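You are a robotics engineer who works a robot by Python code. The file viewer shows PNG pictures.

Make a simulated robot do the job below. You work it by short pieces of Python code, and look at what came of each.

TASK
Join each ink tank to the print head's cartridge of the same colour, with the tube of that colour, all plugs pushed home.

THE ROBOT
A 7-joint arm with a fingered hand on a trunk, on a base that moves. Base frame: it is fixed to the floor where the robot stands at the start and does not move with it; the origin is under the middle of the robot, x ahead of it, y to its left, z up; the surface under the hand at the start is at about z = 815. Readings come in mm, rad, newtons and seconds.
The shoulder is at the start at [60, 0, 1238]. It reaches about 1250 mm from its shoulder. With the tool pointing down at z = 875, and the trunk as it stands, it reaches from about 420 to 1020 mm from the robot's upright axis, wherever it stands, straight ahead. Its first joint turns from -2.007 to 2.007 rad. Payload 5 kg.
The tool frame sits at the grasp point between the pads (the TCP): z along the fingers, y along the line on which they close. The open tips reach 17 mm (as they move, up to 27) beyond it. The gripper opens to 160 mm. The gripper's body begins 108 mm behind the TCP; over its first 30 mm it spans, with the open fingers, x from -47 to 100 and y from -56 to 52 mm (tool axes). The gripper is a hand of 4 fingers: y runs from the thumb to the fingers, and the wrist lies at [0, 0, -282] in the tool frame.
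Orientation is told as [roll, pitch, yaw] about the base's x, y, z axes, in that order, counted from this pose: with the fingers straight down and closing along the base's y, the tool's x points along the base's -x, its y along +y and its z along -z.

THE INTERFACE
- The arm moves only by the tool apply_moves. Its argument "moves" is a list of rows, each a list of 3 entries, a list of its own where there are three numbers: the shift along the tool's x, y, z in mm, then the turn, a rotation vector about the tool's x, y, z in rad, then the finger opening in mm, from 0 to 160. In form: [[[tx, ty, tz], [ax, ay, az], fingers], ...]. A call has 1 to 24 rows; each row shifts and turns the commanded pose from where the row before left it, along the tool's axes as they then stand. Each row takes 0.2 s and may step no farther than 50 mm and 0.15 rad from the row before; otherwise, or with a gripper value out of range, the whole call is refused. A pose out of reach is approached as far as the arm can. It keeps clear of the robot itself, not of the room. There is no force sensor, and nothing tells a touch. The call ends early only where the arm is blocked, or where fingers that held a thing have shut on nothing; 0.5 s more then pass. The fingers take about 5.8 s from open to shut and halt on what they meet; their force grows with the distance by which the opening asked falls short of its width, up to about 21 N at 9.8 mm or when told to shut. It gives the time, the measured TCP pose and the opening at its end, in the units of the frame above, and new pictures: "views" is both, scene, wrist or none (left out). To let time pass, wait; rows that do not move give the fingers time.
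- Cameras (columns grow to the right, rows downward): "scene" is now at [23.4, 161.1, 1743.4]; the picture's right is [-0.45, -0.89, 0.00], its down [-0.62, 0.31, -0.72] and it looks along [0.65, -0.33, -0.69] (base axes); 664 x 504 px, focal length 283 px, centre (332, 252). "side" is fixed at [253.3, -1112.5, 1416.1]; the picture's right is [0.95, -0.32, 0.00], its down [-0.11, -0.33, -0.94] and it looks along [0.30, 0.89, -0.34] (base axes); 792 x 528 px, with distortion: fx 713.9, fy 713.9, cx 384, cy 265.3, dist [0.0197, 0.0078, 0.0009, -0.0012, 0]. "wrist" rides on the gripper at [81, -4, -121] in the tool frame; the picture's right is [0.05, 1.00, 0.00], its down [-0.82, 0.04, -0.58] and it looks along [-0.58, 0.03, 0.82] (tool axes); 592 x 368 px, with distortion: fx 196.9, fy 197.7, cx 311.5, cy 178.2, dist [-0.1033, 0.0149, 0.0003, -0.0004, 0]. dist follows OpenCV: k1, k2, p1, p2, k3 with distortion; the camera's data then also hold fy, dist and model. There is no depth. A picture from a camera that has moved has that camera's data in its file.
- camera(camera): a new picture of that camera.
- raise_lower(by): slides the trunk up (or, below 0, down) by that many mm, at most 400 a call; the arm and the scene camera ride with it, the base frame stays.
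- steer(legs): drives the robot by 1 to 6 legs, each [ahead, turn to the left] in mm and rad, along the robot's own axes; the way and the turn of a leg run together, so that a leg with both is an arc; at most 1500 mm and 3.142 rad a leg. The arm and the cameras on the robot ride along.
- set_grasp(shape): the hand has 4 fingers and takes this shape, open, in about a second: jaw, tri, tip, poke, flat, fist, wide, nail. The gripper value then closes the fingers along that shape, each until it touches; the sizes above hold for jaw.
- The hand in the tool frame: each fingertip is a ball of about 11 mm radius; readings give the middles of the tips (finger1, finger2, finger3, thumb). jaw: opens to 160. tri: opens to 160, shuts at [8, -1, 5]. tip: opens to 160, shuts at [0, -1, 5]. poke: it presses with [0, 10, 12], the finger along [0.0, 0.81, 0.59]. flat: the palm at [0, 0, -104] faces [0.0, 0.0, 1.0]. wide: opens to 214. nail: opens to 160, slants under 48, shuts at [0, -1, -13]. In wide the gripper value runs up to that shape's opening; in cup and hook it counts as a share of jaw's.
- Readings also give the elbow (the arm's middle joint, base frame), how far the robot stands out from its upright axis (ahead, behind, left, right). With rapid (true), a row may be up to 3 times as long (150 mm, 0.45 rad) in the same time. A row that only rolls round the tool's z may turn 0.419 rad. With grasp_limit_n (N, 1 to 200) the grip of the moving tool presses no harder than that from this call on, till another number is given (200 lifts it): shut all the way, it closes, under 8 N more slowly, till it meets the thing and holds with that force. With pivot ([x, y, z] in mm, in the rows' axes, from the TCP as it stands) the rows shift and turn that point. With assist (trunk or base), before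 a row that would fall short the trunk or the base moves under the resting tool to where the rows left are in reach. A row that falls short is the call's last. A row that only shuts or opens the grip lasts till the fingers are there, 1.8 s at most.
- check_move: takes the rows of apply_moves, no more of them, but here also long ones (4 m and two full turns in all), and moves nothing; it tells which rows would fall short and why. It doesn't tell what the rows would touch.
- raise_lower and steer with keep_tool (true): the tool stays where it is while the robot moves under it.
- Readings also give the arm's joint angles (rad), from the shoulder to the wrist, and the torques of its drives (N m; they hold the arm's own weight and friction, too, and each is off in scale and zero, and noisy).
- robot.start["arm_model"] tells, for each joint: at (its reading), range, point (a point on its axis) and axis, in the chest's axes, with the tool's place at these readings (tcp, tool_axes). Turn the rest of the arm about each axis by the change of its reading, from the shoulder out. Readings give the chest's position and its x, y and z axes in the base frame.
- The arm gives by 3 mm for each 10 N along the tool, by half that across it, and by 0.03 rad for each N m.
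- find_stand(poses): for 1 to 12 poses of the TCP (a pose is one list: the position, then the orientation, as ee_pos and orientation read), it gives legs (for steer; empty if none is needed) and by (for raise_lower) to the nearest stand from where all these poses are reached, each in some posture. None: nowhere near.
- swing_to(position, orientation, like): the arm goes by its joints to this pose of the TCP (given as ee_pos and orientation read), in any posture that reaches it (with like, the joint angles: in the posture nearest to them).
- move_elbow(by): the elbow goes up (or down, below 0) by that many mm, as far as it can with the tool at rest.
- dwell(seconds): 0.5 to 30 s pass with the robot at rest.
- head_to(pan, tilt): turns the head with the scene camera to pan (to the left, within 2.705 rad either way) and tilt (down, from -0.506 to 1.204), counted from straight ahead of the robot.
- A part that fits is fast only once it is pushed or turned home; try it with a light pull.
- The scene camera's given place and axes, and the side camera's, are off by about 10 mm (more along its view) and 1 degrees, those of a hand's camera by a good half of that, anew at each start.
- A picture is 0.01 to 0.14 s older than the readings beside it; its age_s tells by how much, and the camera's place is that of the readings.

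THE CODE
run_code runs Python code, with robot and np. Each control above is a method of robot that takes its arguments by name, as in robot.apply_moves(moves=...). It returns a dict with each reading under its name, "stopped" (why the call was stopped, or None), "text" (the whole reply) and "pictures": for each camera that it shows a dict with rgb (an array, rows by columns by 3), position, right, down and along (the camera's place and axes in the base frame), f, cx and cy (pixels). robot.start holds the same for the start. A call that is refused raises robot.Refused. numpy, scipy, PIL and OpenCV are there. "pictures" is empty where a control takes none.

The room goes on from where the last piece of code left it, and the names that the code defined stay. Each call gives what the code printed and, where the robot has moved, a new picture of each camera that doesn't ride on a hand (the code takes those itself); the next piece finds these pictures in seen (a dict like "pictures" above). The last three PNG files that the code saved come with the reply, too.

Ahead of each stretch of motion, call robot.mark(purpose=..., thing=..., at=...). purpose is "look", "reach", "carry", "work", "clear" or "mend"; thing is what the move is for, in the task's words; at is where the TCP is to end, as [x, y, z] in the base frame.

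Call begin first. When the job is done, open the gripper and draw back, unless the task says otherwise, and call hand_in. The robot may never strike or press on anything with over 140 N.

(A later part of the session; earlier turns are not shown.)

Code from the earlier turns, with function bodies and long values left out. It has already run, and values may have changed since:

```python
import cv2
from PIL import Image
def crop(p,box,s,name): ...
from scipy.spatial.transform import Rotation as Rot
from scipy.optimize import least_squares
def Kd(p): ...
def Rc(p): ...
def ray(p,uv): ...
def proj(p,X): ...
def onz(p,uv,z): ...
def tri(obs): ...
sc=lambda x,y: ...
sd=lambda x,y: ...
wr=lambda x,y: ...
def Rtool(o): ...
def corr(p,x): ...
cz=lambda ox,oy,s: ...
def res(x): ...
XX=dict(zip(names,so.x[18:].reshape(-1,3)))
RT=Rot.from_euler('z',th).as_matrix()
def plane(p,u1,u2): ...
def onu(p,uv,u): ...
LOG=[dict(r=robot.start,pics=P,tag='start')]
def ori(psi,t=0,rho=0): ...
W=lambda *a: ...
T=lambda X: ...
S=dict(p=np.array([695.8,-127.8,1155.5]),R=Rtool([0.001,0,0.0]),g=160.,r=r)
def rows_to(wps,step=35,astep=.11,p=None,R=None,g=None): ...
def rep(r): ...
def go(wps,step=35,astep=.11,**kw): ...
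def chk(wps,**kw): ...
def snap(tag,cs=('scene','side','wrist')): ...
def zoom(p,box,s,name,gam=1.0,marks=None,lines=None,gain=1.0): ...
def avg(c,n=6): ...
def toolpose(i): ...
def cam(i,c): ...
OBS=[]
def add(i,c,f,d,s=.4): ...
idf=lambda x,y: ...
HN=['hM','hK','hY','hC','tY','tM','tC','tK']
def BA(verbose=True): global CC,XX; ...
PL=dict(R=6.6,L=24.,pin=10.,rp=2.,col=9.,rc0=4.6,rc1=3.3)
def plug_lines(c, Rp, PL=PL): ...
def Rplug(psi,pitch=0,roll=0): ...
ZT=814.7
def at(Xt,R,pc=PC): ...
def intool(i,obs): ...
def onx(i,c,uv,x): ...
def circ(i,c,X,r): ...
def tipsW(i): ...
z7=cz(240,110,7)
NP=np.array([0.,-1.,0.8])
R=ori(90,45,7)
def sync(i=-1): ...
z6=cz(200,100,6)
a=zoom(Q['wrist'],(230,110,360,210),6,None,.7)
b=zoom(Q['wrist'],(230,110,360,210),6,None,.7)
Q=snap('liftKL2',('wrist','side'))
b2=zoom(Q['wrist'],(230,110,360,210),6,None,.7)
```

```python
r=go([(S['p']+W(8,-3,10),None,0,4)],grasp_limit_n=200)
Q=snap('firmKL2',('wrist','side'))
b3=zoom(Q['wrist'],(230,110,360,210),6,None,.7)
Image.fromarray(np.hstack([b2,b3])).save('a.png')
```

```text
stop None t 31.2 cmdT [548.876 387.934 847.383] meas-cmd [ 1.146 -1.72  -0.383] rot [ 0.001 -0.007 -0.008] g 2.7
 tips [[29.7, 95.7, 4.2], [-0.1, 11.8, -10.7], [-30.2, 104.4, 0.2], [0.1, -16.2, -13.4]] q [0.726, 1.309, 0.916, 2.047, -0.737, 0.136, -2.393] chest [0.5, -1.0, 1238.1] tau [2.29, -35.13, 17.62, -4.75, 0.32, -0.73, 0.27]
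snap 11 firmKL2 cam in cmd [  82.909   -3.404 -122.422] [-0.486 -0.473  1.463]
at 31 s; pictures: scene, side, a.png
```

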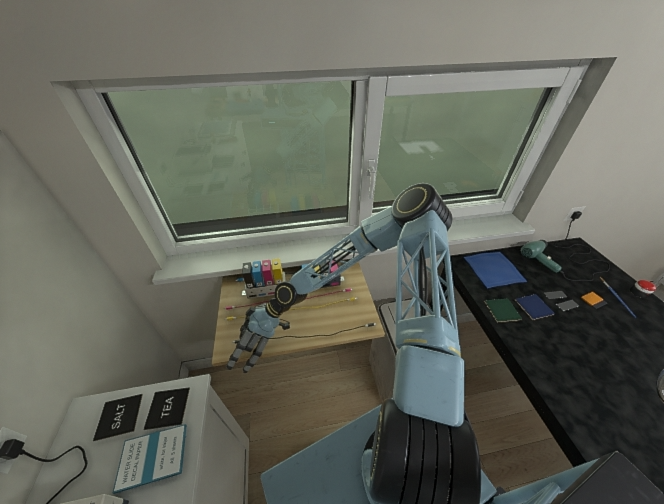

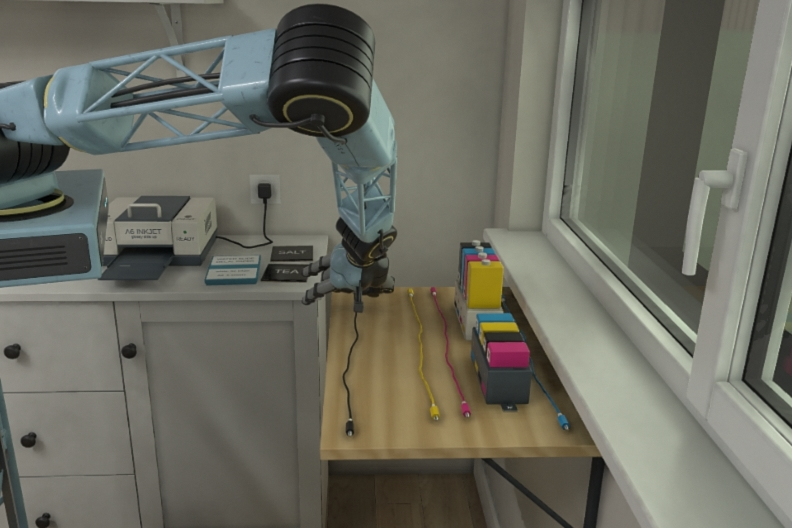

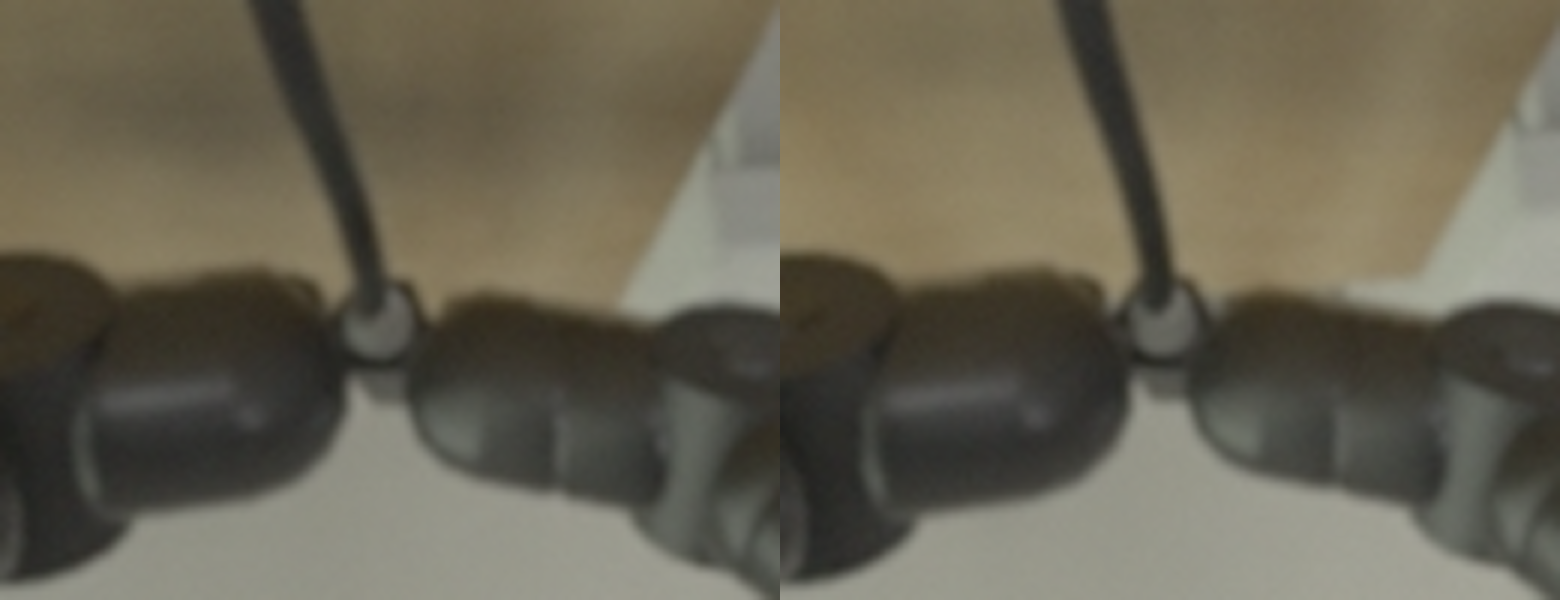

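```python
sync()
R1=ori(55,45,5);R2=ori(0,45,0)
r=go([(at([610,372,885],R1,NP),R1,0),(at([700,351,886],R2,NP),R2,0)],step=20,astep=.09)
Q=snap('preKT')
zoom(Q['wrist'],(0,0,592,368),2,'a.png',.8)
zoom(Q['wrist'],(130,90,370,300),5,'b.png',.8)
zoom(Q['side'],(370,220,520,350),8,'c.png',.7);
```

```text
stop None t 35.3 cmdT [699.434 352.    886.566] meas-cmd [-0.993  1.103 -1.766] rot [0.001 0.006 0.005] g 2.3
 tips [[29.7, 95.7, 4.2], [-0.1, 11.8, -10.7], [-30.2, 104.4, 0.2], [0.1, -16.2, -13.4]] q [-0.028, 0.929, 0.401, 2.042, 0.888, -0.833, -2.096] chest [0.5, -0.9, 1238.0] tau [3.09, -38.42, 6.35, -10.51, -0.81, -1.21, 0.37]
snap 12 preKT cam in cmd [  80.133   -4.268 -121.335] [-0.489 -0.458  1.466]
at 35 s; pictures: scene, side, a.png, b.png, c.png
```

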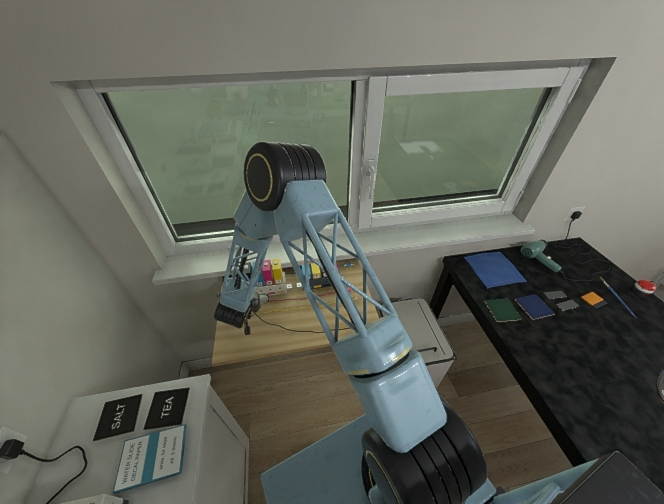

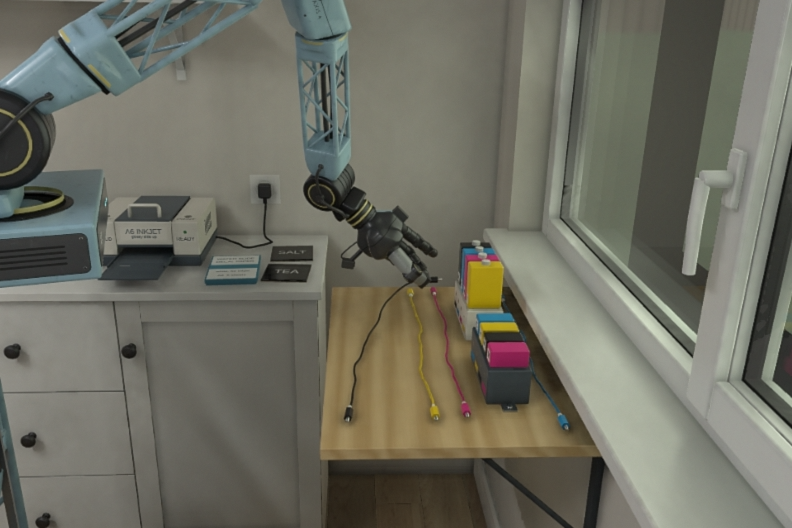

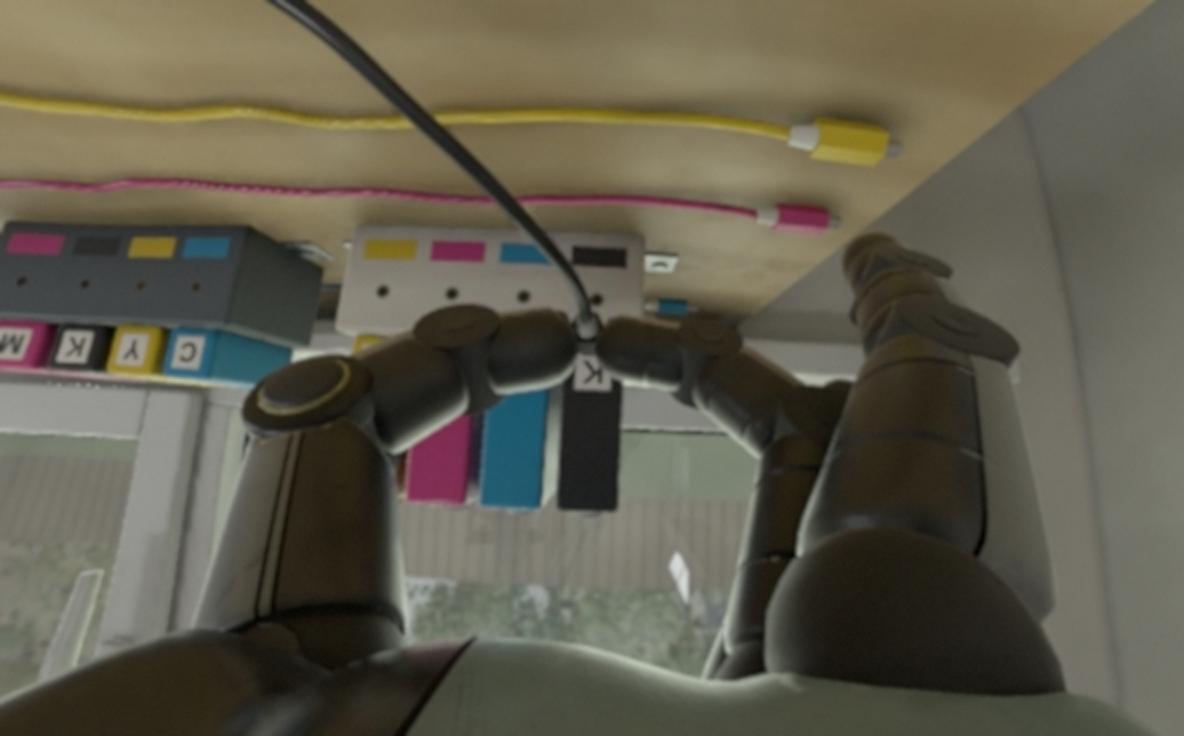

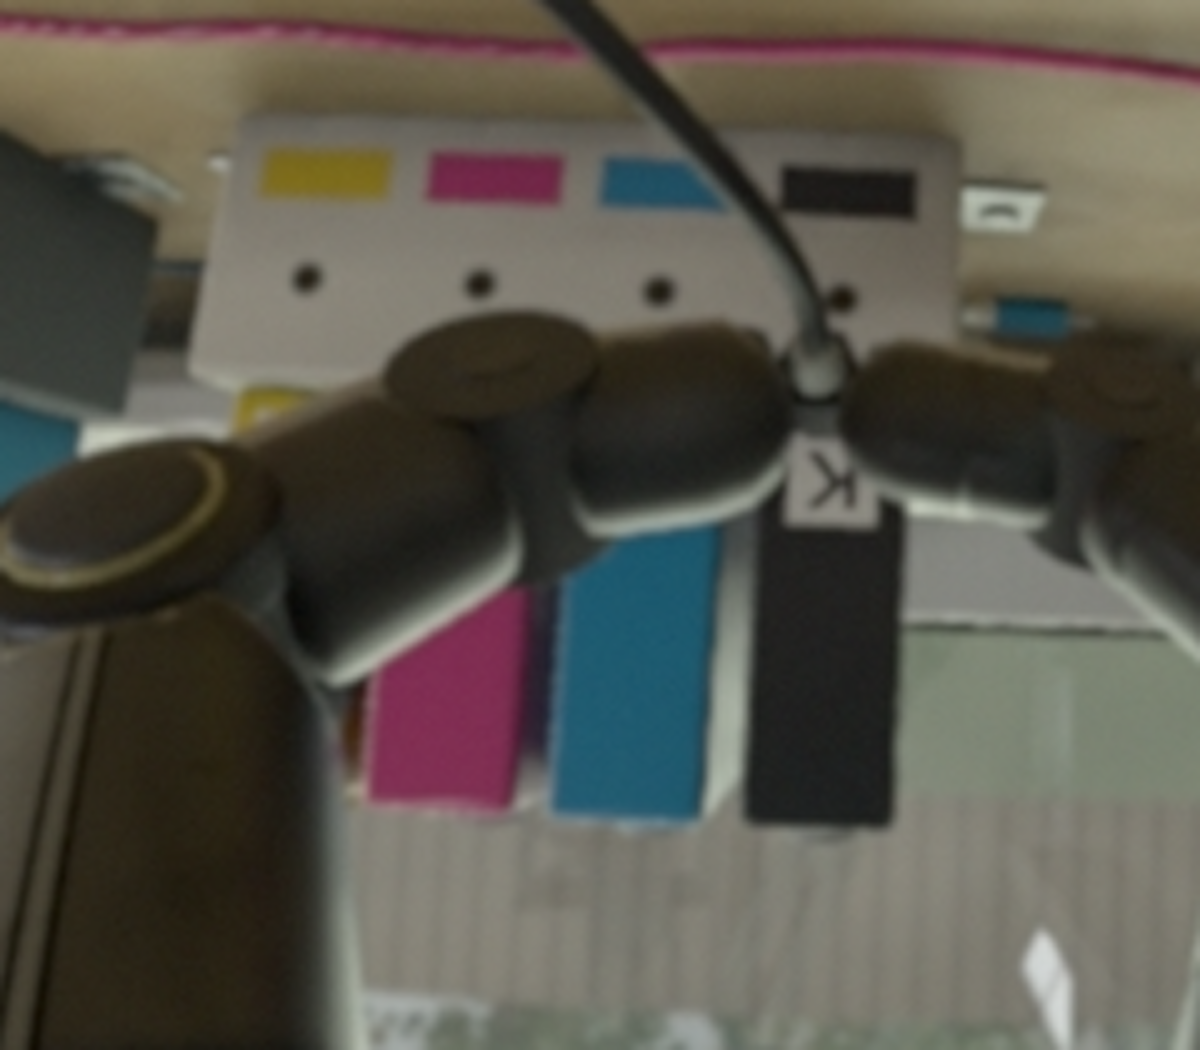

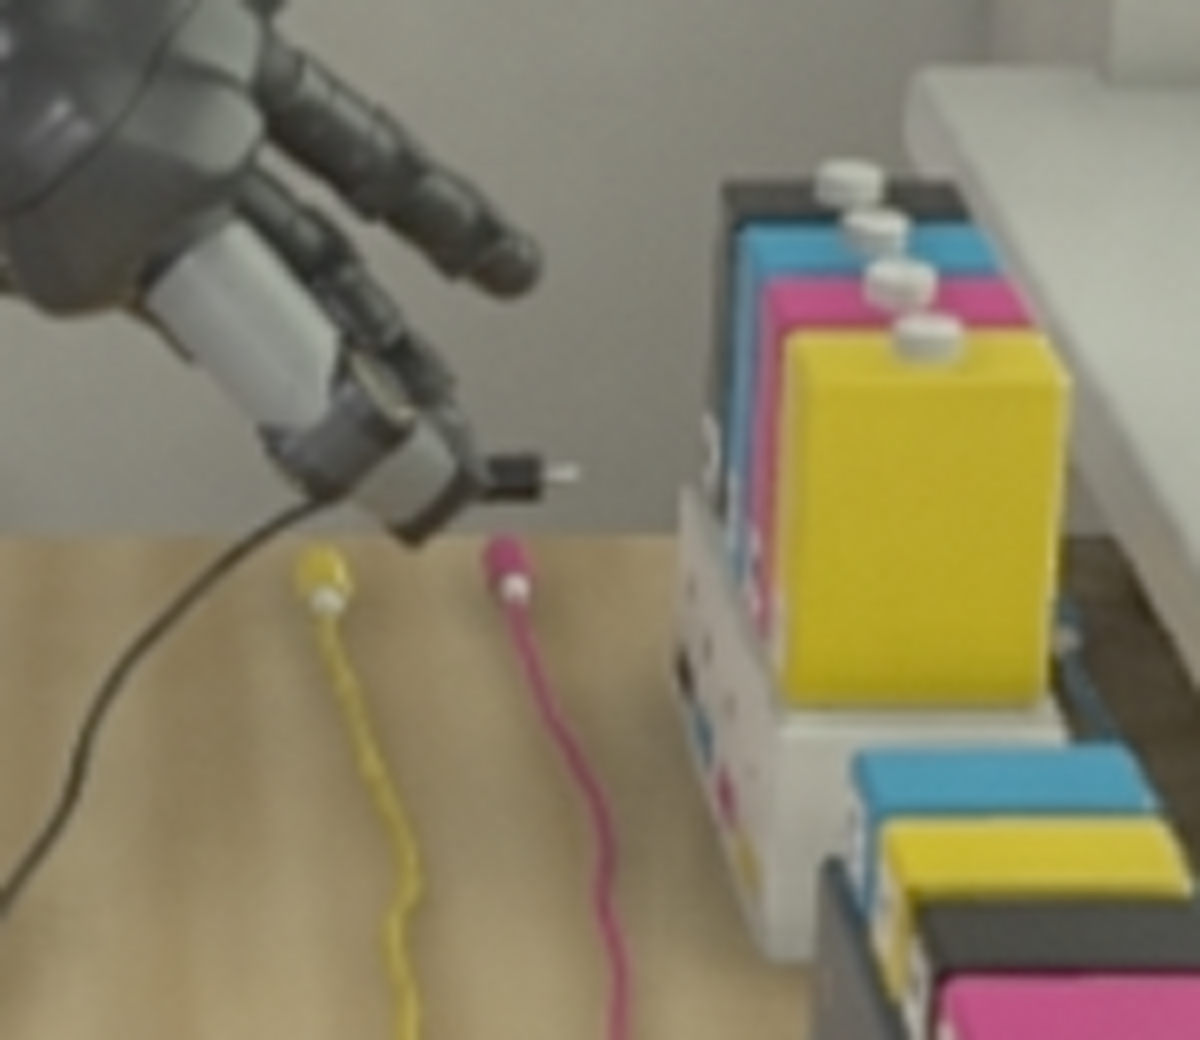

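```python
def better(i,n=5,cs=('wrist','side')):
    for c in cs: LOG[i]['pics'][c]=avg(c,n)
    return LOG[i]['pics']
Q=better(12)
def darkblob(p,uv,rad=5.5,ch=None):
    g=p['rgb'].astype(float); g=g.mean(2) if ch is None else g@np.array(ch,float)
    uv=np.array(uv,float)
    for _ in range(6):
        x0,y0=np.round(uv).astype(int);n=int(rad+3);ys,xs=np.mgrid[y0-n:y0+n+1,max(0,x0-n):x0+n+1]
        G=g[ys,xs];d=np.hypot(xs-uv[0],ys-uv[1]);m=(d>rad)&(d<rad+2.5)
        co=np.linalg.lstsq(np.c_[xs[m],ys[m],np.ones(m.sum())],G[m],rcond=None)[0]
        w=(co[0]*xs+co[1]*ys+co[2]-G)*(d<=rad);w=np.clip(w-.25*w.max(),0,None)
        uv=np.array([(w*xs).sum(),(w*ys).sum()])/w.sum()
    return uv
p=cam(12,'wrist')
for k,uv in zip(HN,[(21,281),(85,284),(140,286),(196,287),(383,291),(452,293),(523,296),(597,299)]):
    q=darkblob(p,wr(*uv),4.5 if k[0]=='h' else 5,ch=[0,0,1]);print(k,q,proj(p,XX[k]))
    if k!='tK': add(12,'wrist',idf,{k:q},.15)
p2=cam(2,'wrist')
OBS[:]=[o for o in OBS if not(o[0]==2 and o[2] in HN)]
for k in HN:
    q=darkblob(p2,proj(p2,XX[k]),3,ch=[0,0,1]);print(k,q,proj(p2,XX[k]));add(2,'wrist',idf,{k:q},.25 if k[0]=='h' else .15)
add(12,'wrist',wr,dict(yL=(850,141),mL=(802,217)),1)
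add(12,'side',cz(370,220,8),{('tip',2):(505,262)},.5)
BA()
zoom(Q['wrist'],(270,140,320,185),22,'a.png',.6,gain=1.5)
zoom(Q['side'],(420,265,455,295),30,'b.png',.8);
```

```text
hM [ 10.421 140.131] [  5.874 137.709]
hK [ 41.997 141.541] [ 38.946 139.103]
hY [ 69.983 142.369] [ 67.993 139.876]
hC [ 97.529 142.969] [ 96.1   140.369]
tY [190.968 145.276] [190.758 142.199]
tM [225.48  146.251] [225.622 143.246]
tC [261.377 147.733] [261.721 144.566]
tK [297.904 149.391] [298.323 146.137]
hM [144.168  34.412] [144.339  34.005]
hK [167.675  54.074] [167.971  53.701]
hY [189.957  72.468] [190.105  72.162]
hC [211.856  88.539] [210.93   89.556]
tY [265.97  136.128] [266.082 135.729]
tM [281.305 148.938] [281.361 148.557]
tC [295.359 160.727] [295.355 160.323]
tK [308.178 171.661] [308.16  171.095]
59.19824013173081 {'scene': array([ 3.614, -5.079, -0.78 ,  0.017, -0.006,  0.003]), 'side': array([-6.227, -0.753, -7.143, -0.004,  0.   , -0.017]), 'wrist': array([10.33 ,  5.711,  5.837, -0.003,  0.002, -0.001])}
cR [866.701 -79.16  822.751]
capK [795.927 349.821 968.494]
capM [793.893 273.211 968.852]
capY [793.839 235.382 968.03 ]
hC [759.778 121.063 855.655]
hK [760.017  45.226 855.641]
hM [760.088   7.308 855.617]
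hY [759.897  83.132 855.656]
kL [541.733 398.048 821.709]
kR [541.573 -87.983 822.172]
mL [723.997 444.722 821.747]
mR [723.295 -41.792 822.192]
scrR [794.322 -32.42  820.088]
tC [760.392 312.244 855.636]
tK [760.353 350.181 855.65 ]
tM [760.419 274.279 855.625]
tNL [501.978 484.359 815.285]
tNR [ 500.442 -131.627  814.788]
tY [760.47  236.33  855.639]
yL [672.402 437.597 821.672]
yR [673.891 -48.579 822.059]
(0, 'scene') mean [0.055 0.016] rms 0.3
(0, 'side') mean [0.015 0.031] rms 0.43
(0, 'wrist') mean [0.394 0.036] rms 0.72
(1, 'wrist') mean [0.439 0.58 ] rms 0.53
(2, 'wrist') mean [ 0.147 -0.157] rms 0.56
(2, 'side') mean [ 0.284 -0.397] rms 0.49
(3, 'wrist') mean [0.073 0.411] rms 0.71
(3, 'side') mean [-0.254  0.251] rms 0.45
(12, 'wrist') mean [-0.168  0.028] rms 0.26
(12, 'side') mean [-0.471 -0.355] rms 0.42
at 35 s; pictures: a.png, b.png
```

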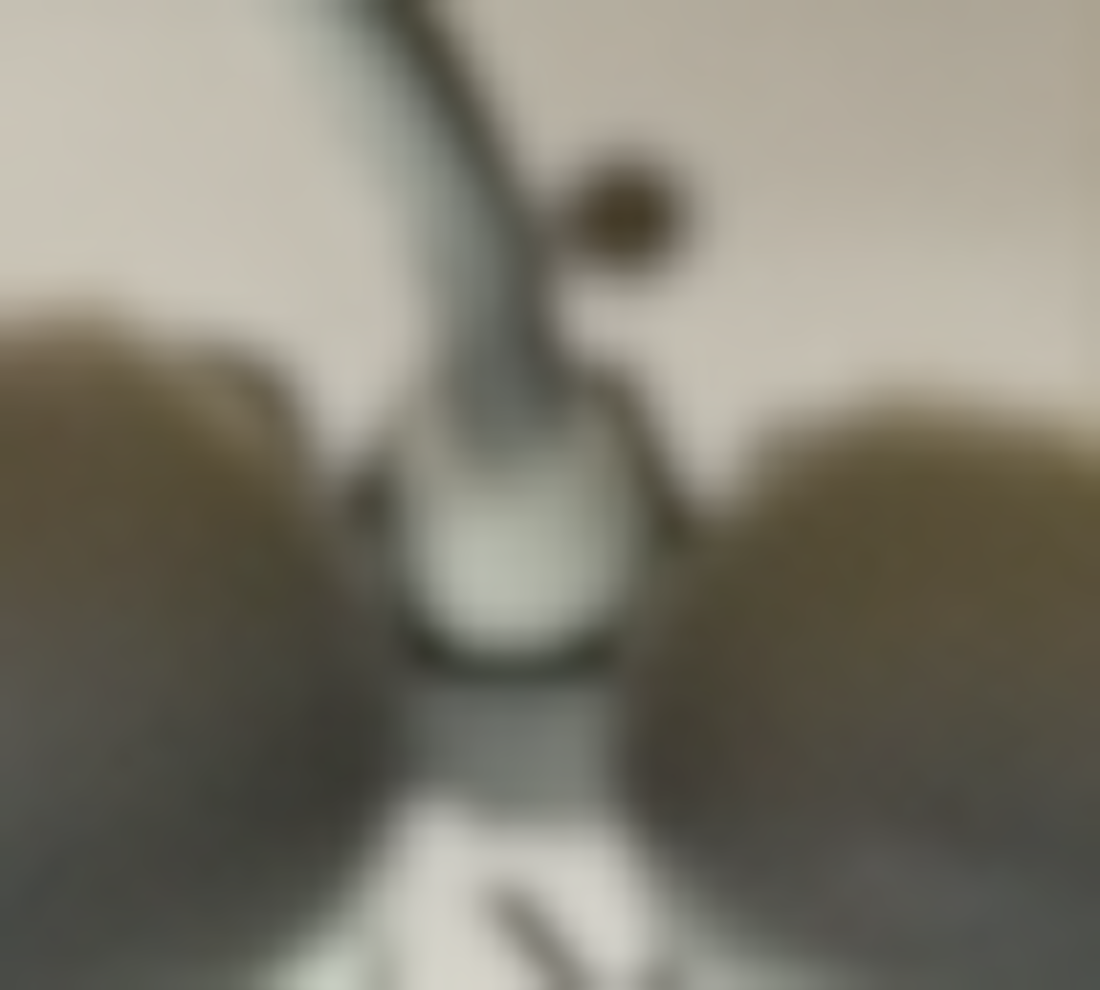

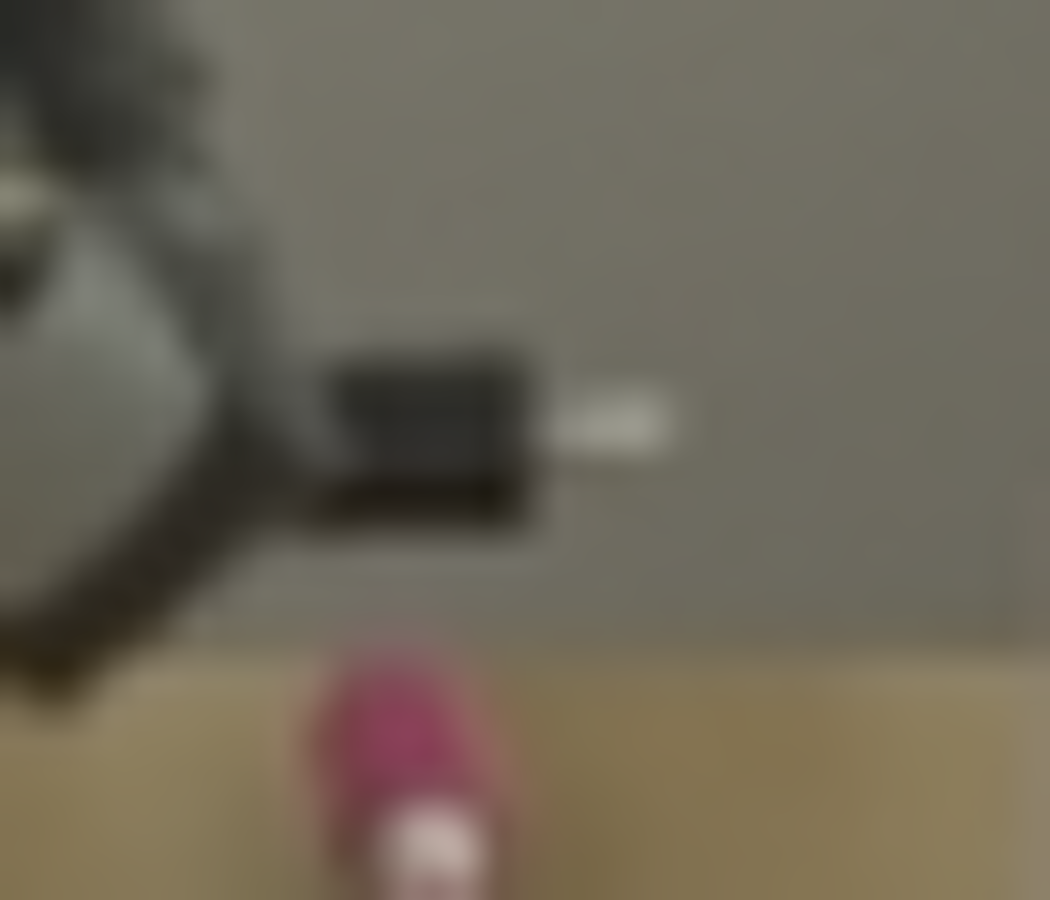

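```python
OBS[:]=[o for o in OBS if not(o[0]==2 and o[2]=='hC')]
a22=cz(270,140,22);b30=cz(420,265,30)
add(12,'wrist',a22,dict(tK=(628,215)),.15)
BA(False)
for k in HN: print(k,T(XX[k]))
H=PL['R']*.866
PP=dict(rc=(-12,0,0),rtop=(-12,0,H),ftop=(12,0,H),fc=(12,0,0),tip=(20,0,0),col=(-21,0,0),rL=(-12,PL['R'],0),rR=(-12,-PL['R'],0),rBL=(-12,PL['R']/2,-H),rBR=(-12,-PL['R']/2,-H),fTR=(12,-PL['R']/2,H),fTL=(12,PL['R']/2,H),c=(0,0,0))
def fitplug(i,obs,x0,prior=(20,20,20,20,20,10)):
    cs={c:cam(i,c) for c in {o[0] for o in obs}};x0=np.array(x0,float)
    def res(x):
        Rp=Rplug(*x[3:]);c0=W(x[:3])
        return np.concatenate([(proj(cs[c],c0+Rp@np.array(PP[k] if isinstance(k,str) else k,float))-uv)/np.array(s) for c,k,uv,s in obs]+[(x-x0)/np.array(prior)])
    so=least_squares(res,x0);x=so.x
    print('plug',x,'tip',T(W(x[:3])+Rplug(*x[3:])@np.array(PP['tip'],float)),'res',so.fun[:-6].round(1))
    return x
def show(i,x,c,half,s,name=None,gam=.7,gain=1.):
    p=cam(i,c);ls=[proj(p,l) for l in plug_lines(W(x[:3]),Rplug(*x[3:]))];m=np.round(proj(p,W(x[:3]))).astype(int)
    box=(m[0]-half,m[1]-half,m[0]+half,m[1]+half);print(c,box,s)
    return zoom(p,box,s,name,gam,lines=ls,gain=gain)
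x=fitplug(12,[('wrist','rR',a22(335,503),.5),('wrist','rL',a22(705,530),.7),('wrist','rBL',a22(625,362),.5),('wrist','rtop',a22(510,688),.4),('wrist','ftop',a22(535,832),(.6,.3)),('wrist','col',a22(500,425),.6),
 ('side','fc',b30(532,443),.3),('side','tip',b30(680,436),(.5,.3)),('side','c',b30(320,452),(3,.3))],[707,351,886,0,0,0])
Image.fromarray(np.hstack([show(12,x,'wrist',18,20,gain=1.5),show(12,x,'side',18,20)])).save('a.png')
tp,tR=toolpose(12);print(T(tp+tR@NP))
```

```text
48.5445244061102 {'scene': array([ 4.256, -5.03 , -0.403,  0.017, -0.007,  0.003]), 'side': array([-5.628, -0.854, -6.507, -0.004, -0.   , -0.017]), 'wrist': array([10.226,  5.665,  6.008, -0.003,  0.003, -0.002])}
hM [760.41    7.565 855.65 ]
hK [760.325  45.464 855.675]
hY [760.203  83.345 855.694]
hC [760.11  121.253 855.706]
tY [760.388 236.563 855.689]
tM [760.322 274.505 855.672]
tC [760.283 312.48  855.677]
tK [760.236 350.48  855.676]
plug [709.48  350.006 886.28   -0.774   0.619   0.375] tip [729.477 349.736 886.496] res [-1.6  0.   1.  -0.3  0.4 -0.9 -0.3 -0.3 -0.3 -0.7  0.6  0.9  1.5 -1.  -1.1 -0.3  0.6 -1.9]
wrist (np.int64(276), np.int64(149), np.int64(312), np.int64(185)) 20
side (np.int64(414), np.int64(261), np.int64(450), np.int64(297)) 20
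[700.228 351.594 885.937]
at 35 s; pictures: a.png
```

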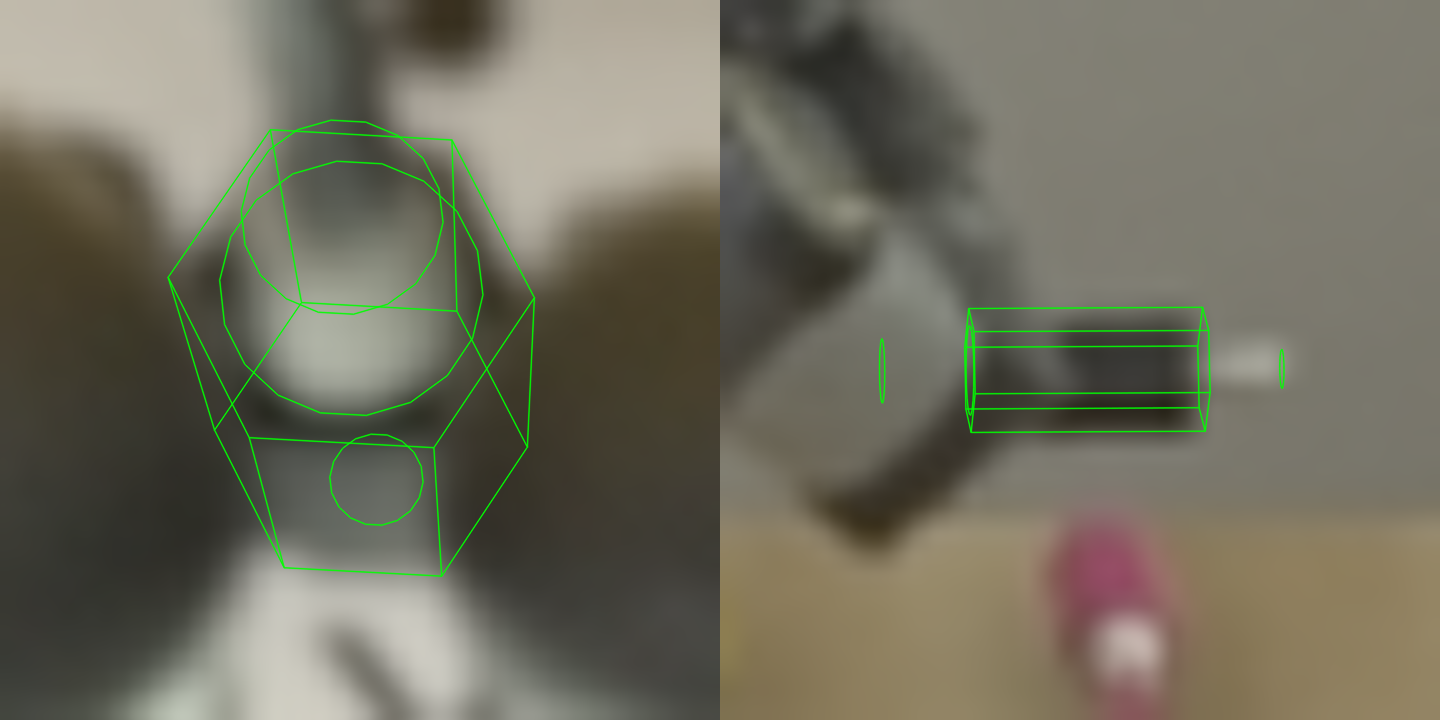

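```python
def hold(i,x):
    global HP,HR
    tp,tR=toolpose(i);HP=tR.T@(W(x[:3])-tp);HR=tR.T@Rplug(*x[3:])
def held(i=-1):
    tp,tR=toolpose(i);e=Rot.from_matrix(RT.T@tR@HR).as_euler('ZYX',degrees=True)
    return np.r_[T(tp+tR@HP),e[0],-e[1],e[2]]
def tipT(): return HP+HR@np.array(PP['tip'],float)
def alignR(R,psi=0,pitch=0):
    a=R@HR[:,0];b=Rplug(psi,pitch)[:,0];ax=np.cross(a,b)
    return Rot.from_rotvec(ax/np.linalg.norm(ax)*np.arcsin(np.linalg.norm(ax))).as_matrix()@R
def rectface(i,v0=-20,v1=380,z0=810,z1=915,s=4,u=760.3,c='wrist'):
    p=cam(i,c);vs=np.arange(v1,v0,-1/s);zs=np.arange(z1,z0,-1/s);V,Z=np.meshgrid(vs,zs)
    uv=proj(p,np.c_[np.full(V.size,u),V.ravel(),Z.ravel()]@RT.T).reshape(*V.shape,2).astype(np.float32)
    return cv2.remap(p['rgb'].astype(np.float32),uv[...,0],uv[...,1],cv2.INTER_CUBIC)
def sv(a,name,gam=.8): Image.fromarray((np.clip(a/255,0,1)**gam*255).astype(np.uint8)).save(name)
def stripoff(i,k,ref=12):
    v=T(XX[k])[1]
    A=rectface(ref,v-18,v+18,821,839,8);B=rectface(i,v-22,v+22,817,843,8)
    m=cv2.matchTemplate(B,A,cv2.TM_CCOEFF_NORMED);_,mx,_,loc=cv2.minMaxLoc(m)
    return k,-(loc[0]/8-4),-(loc[1]/8-4),round(mx,2)
hold(12,x);sync(12)
Ri=alignR(S['R']);Hk=T(XX['tK'])
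r=go([(at(Hk+[-16,0,4],Ri,tipT()),Ri,0,12),(at(Hk+[-4,0,0],Ri,tipT()),Ri,0,5)])
Q=snap('atKT',('wrist','side'));i=len(LOG)-1;Q=better(i,3)
x=held();print(x,[stripoff(i,k) for k in HN[3:]])
Image.fromarray(np.hstack([show(i,x,'wrist',30,12,gain=1.5),show(i,x,'side',18,20)])).save('a.png')
sv(np.vstack([rectface(12,s=3),rectface(i,s=3)]),'b.png')
```

```text
stop None t 37.0 cmdT [726.386 352.933 856.008] meas-cmd [0.431 1.392 0.292] rot [-0.001 -0.003 -0.008] g 2.3
 tips [[29.7, 95.7, 4.2], [-0.1, 11.8, -10.7], [-30.3, 104.8, 0.2], [0.1, -16.2, -13.4]] q [-0.016, 0.997, 0.384, 1.963, 0.853, -0.805, -2.115] chest [0.4, -0.8, 1238.2] tau [4.1, -40.27, 6.64, -9.81, -0.94, -1.12, 0.19]
snap 13 atKT cam in cmd [  83.168   -4.236 -119.882] [-0.488 -0.474  1.471]
[735.617 349.339 853.751  -0.37    0.119   0.361] [('hC', -3.375, -2.625, 1.0), ('tY', -2.125, -2.25, 0.99), ('tM', -1.875, -2.25, 0.96), ('tC', -2.75, -2.0, 0.54), ('tK', -1.375, -1.375, 0.77)]
wrist (np.int64(264), np.int64(137), np.int64(324), np.int64(197)) 12
side (np.int64(426), np.int64(276), np.int64(462), np.int64(312)) 20
at 37 s; pictures: scene, side, a.png, b.png
```

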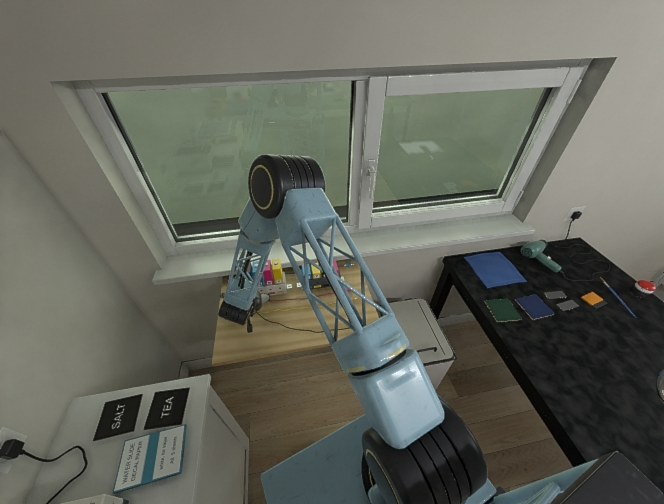

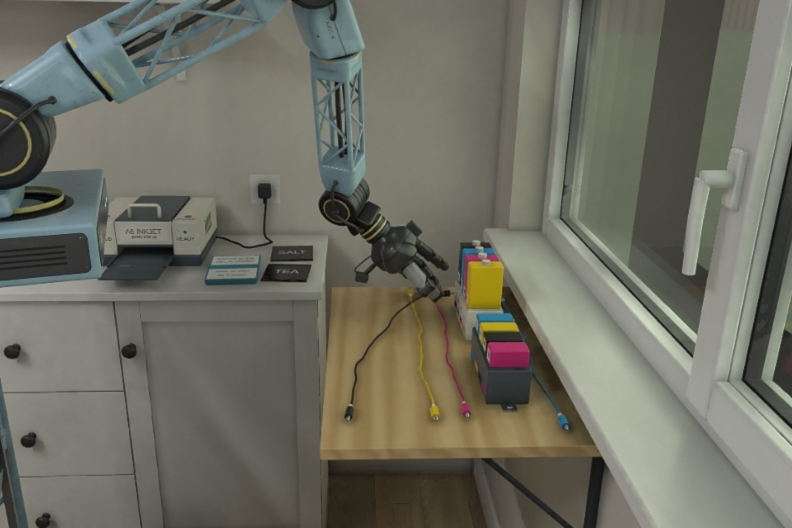

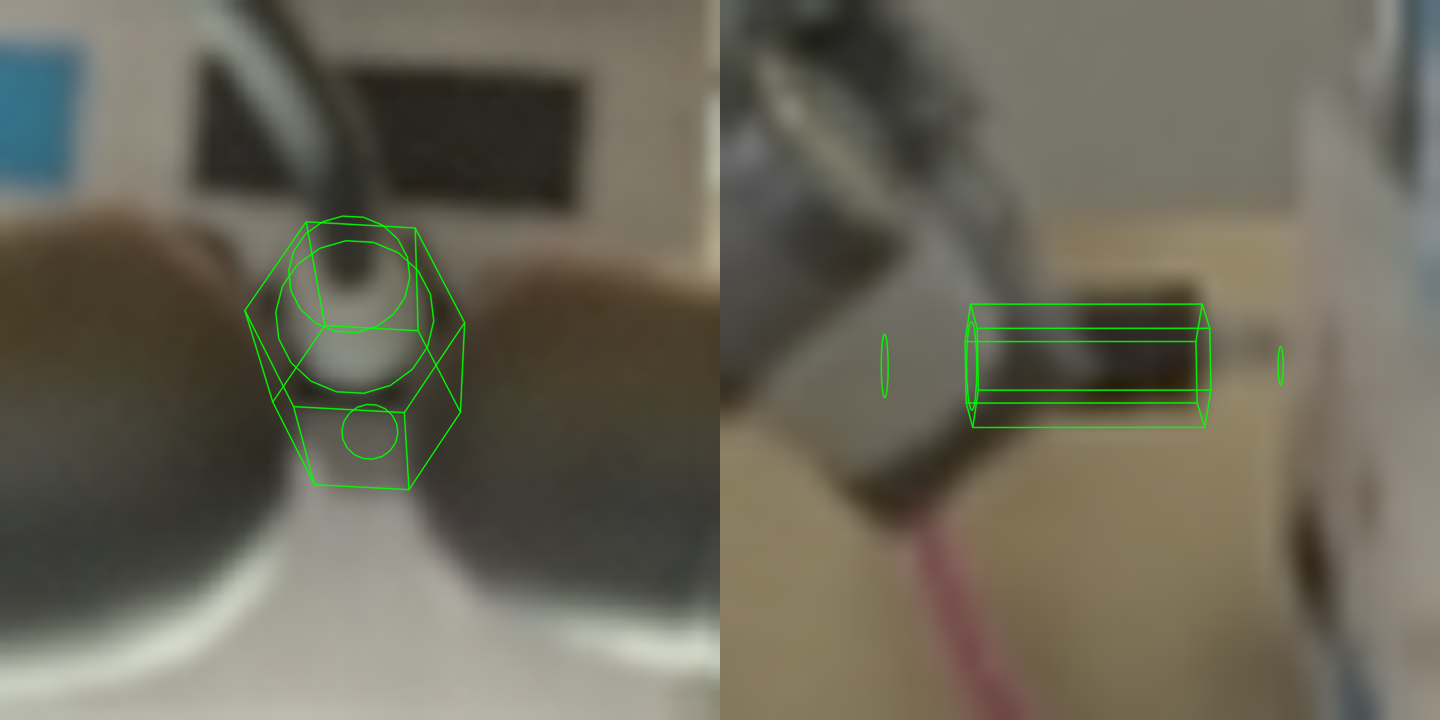

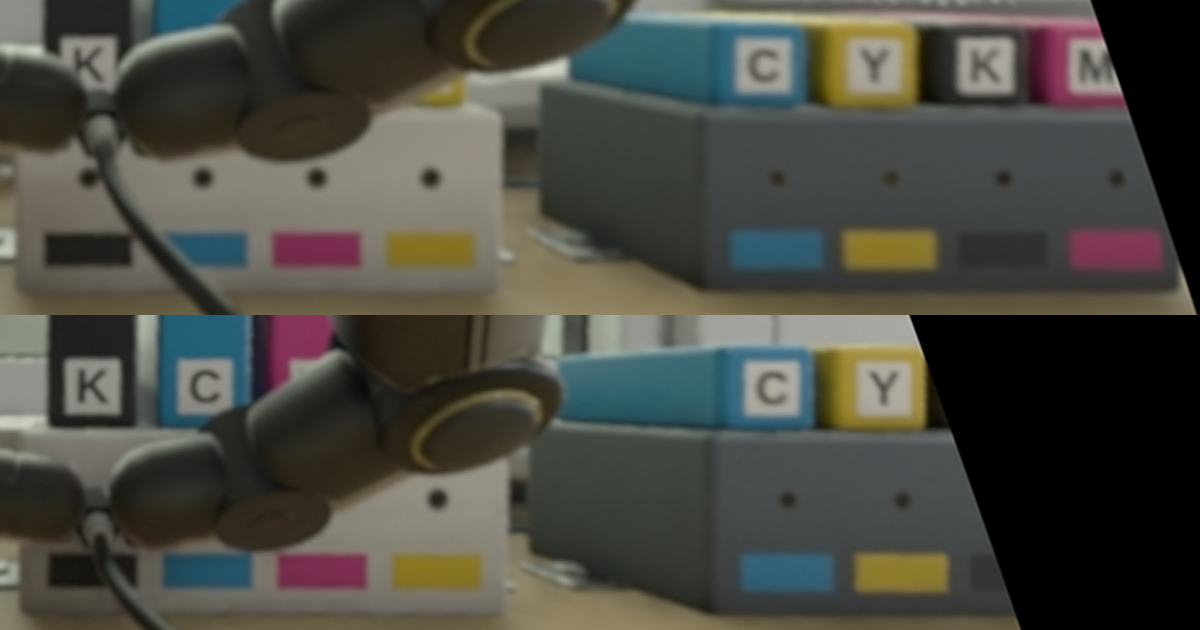

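```python
robot.mark(purpose='work',thing='black tube, plug into the black tank',at=list(S['p']+W(14,0,0)))
def look(tag,n=3):
    global Q
    Q=snap(tag,('wrist','side'));i=len(LOG)-1
    if n>1: Q=better(i,n)
    return i
def pair(i,sbox,wbox=(264,137,324,197)):
    Q=LOG[i]['pics'];return np.hstack([zoom(Q['wrist'],wbox,8,None,.7,gain=1.4),zoom(Q['side'],sbox,480//(sbox[3]-sbox[1]),None,.7)])
i0=i
r=go([(S['p']+W(8,0,0),None,0,2)])
i=look('push1')
sb=(426,278,474,310)
Image.fromarray(np.vstack([pair(i0,sb),pair(i,sb)])).save('a.png')
```

```text
stop None t 37.9 cmdT [734.386 352.933 856.008] meas-cmd [-0.972  0.175 -0.908] rot [ 0.001 -0.002 -0.006] g 2.3
 tips [[29.7, 95.7, 4.2], [-0.1, 11.8, -10.7], [-30.3, 104.8, 0.2], [0.1, -16.2, -13.4]] q [-0.014, 0.998, 0.379, 1.95, 0.857, -0.792, -2.124] chest [0.2, -0.9, 1238.2] tau [4.16, -42.8, 5.11, -13.52, -1.3, -1.59, 0.32]
snap 14 push1 cam in cmd [  82.912   -3.448 -121.026] [-0.49  -0.473  1.472]
at 38 s; pictures: scene, side, a.png
```

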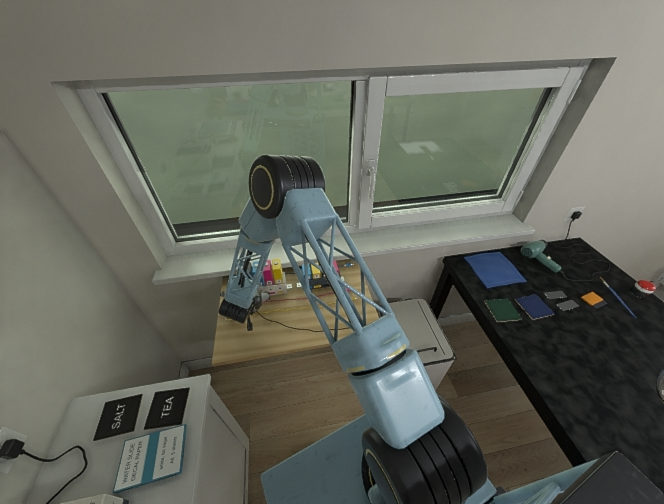

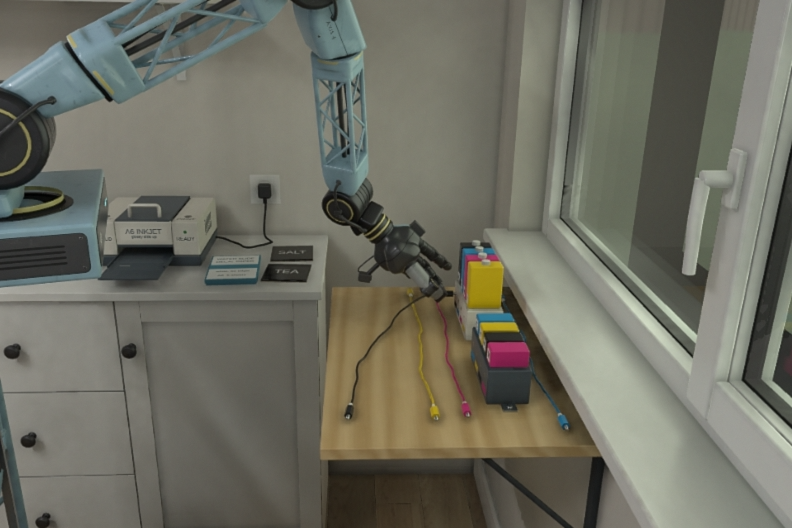

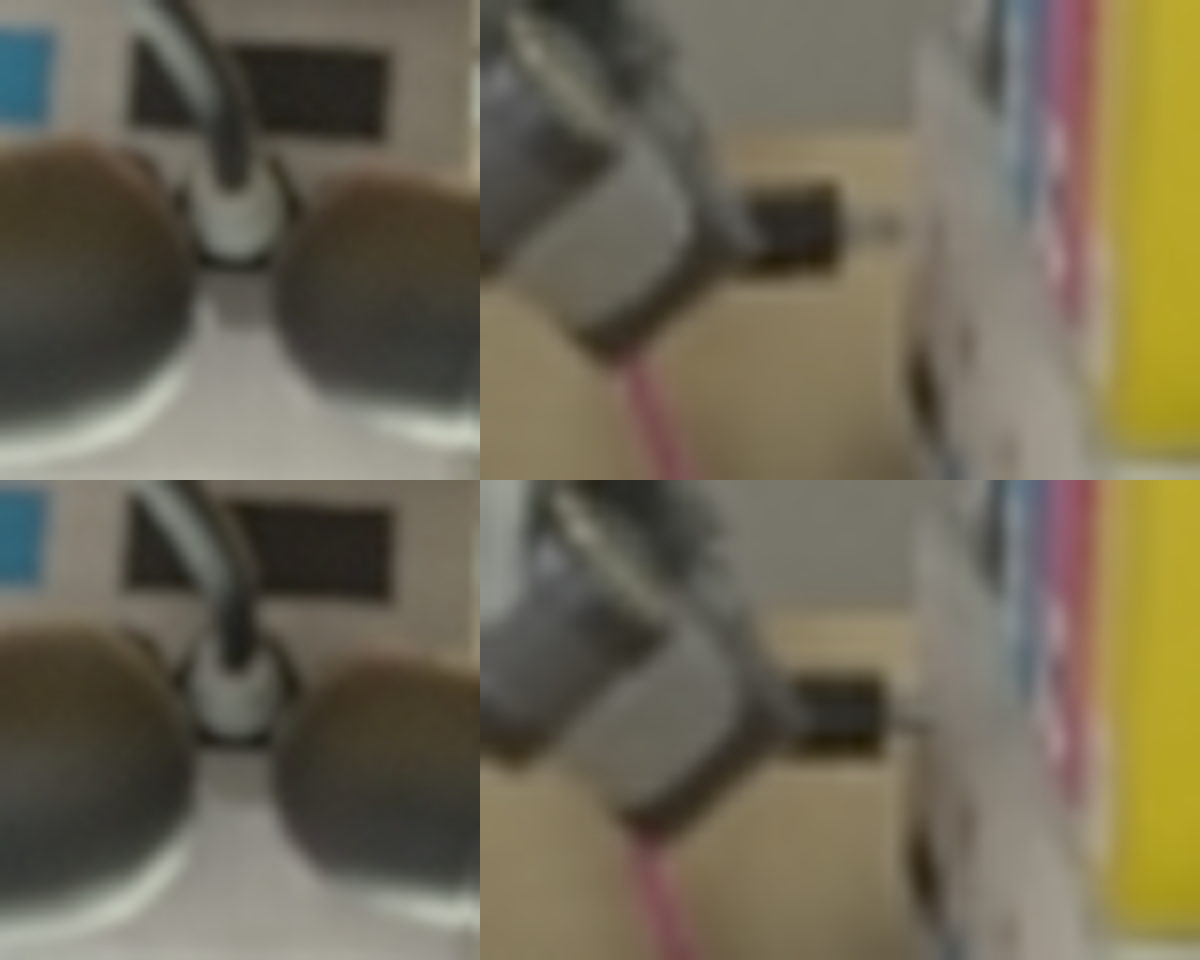

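```python
i0=i
r=go([(S['p']+W(3,0,0),None,0,1.5)])
i=look('push2')
Image.fromarray(np.vstack([pair(i0,sb),pair(i,sb)])).save('a.png')
```

```text
stop None t 38.7 cmdT [737.386 352.933 856.008] meas-cmd [-3.039  0.549 -2.008] rot [ 0.001 -0.002 -0.006] g 2.5
 tips [[29.7, 95.7, 4.2], [-0.1, 11.8, -10.7], [-30.3, 104.8, 0.2], [0.1, -16.2, -13.4]] q [-0.016, 1.0, 0.377, 1.946, 0.859, -0.789, -2.126] chest [-0.0, -0.8, 1238.2] tau [4.4, -42.49, 6.18, -15.41, -1.71, -2.0, 0.26]
snap 15 push2 cam in cmd [  85.093   -2.752 -122.437] [-0.489 -0.472  1.471]
at 39 s; pictures: scene, side, a.png
```

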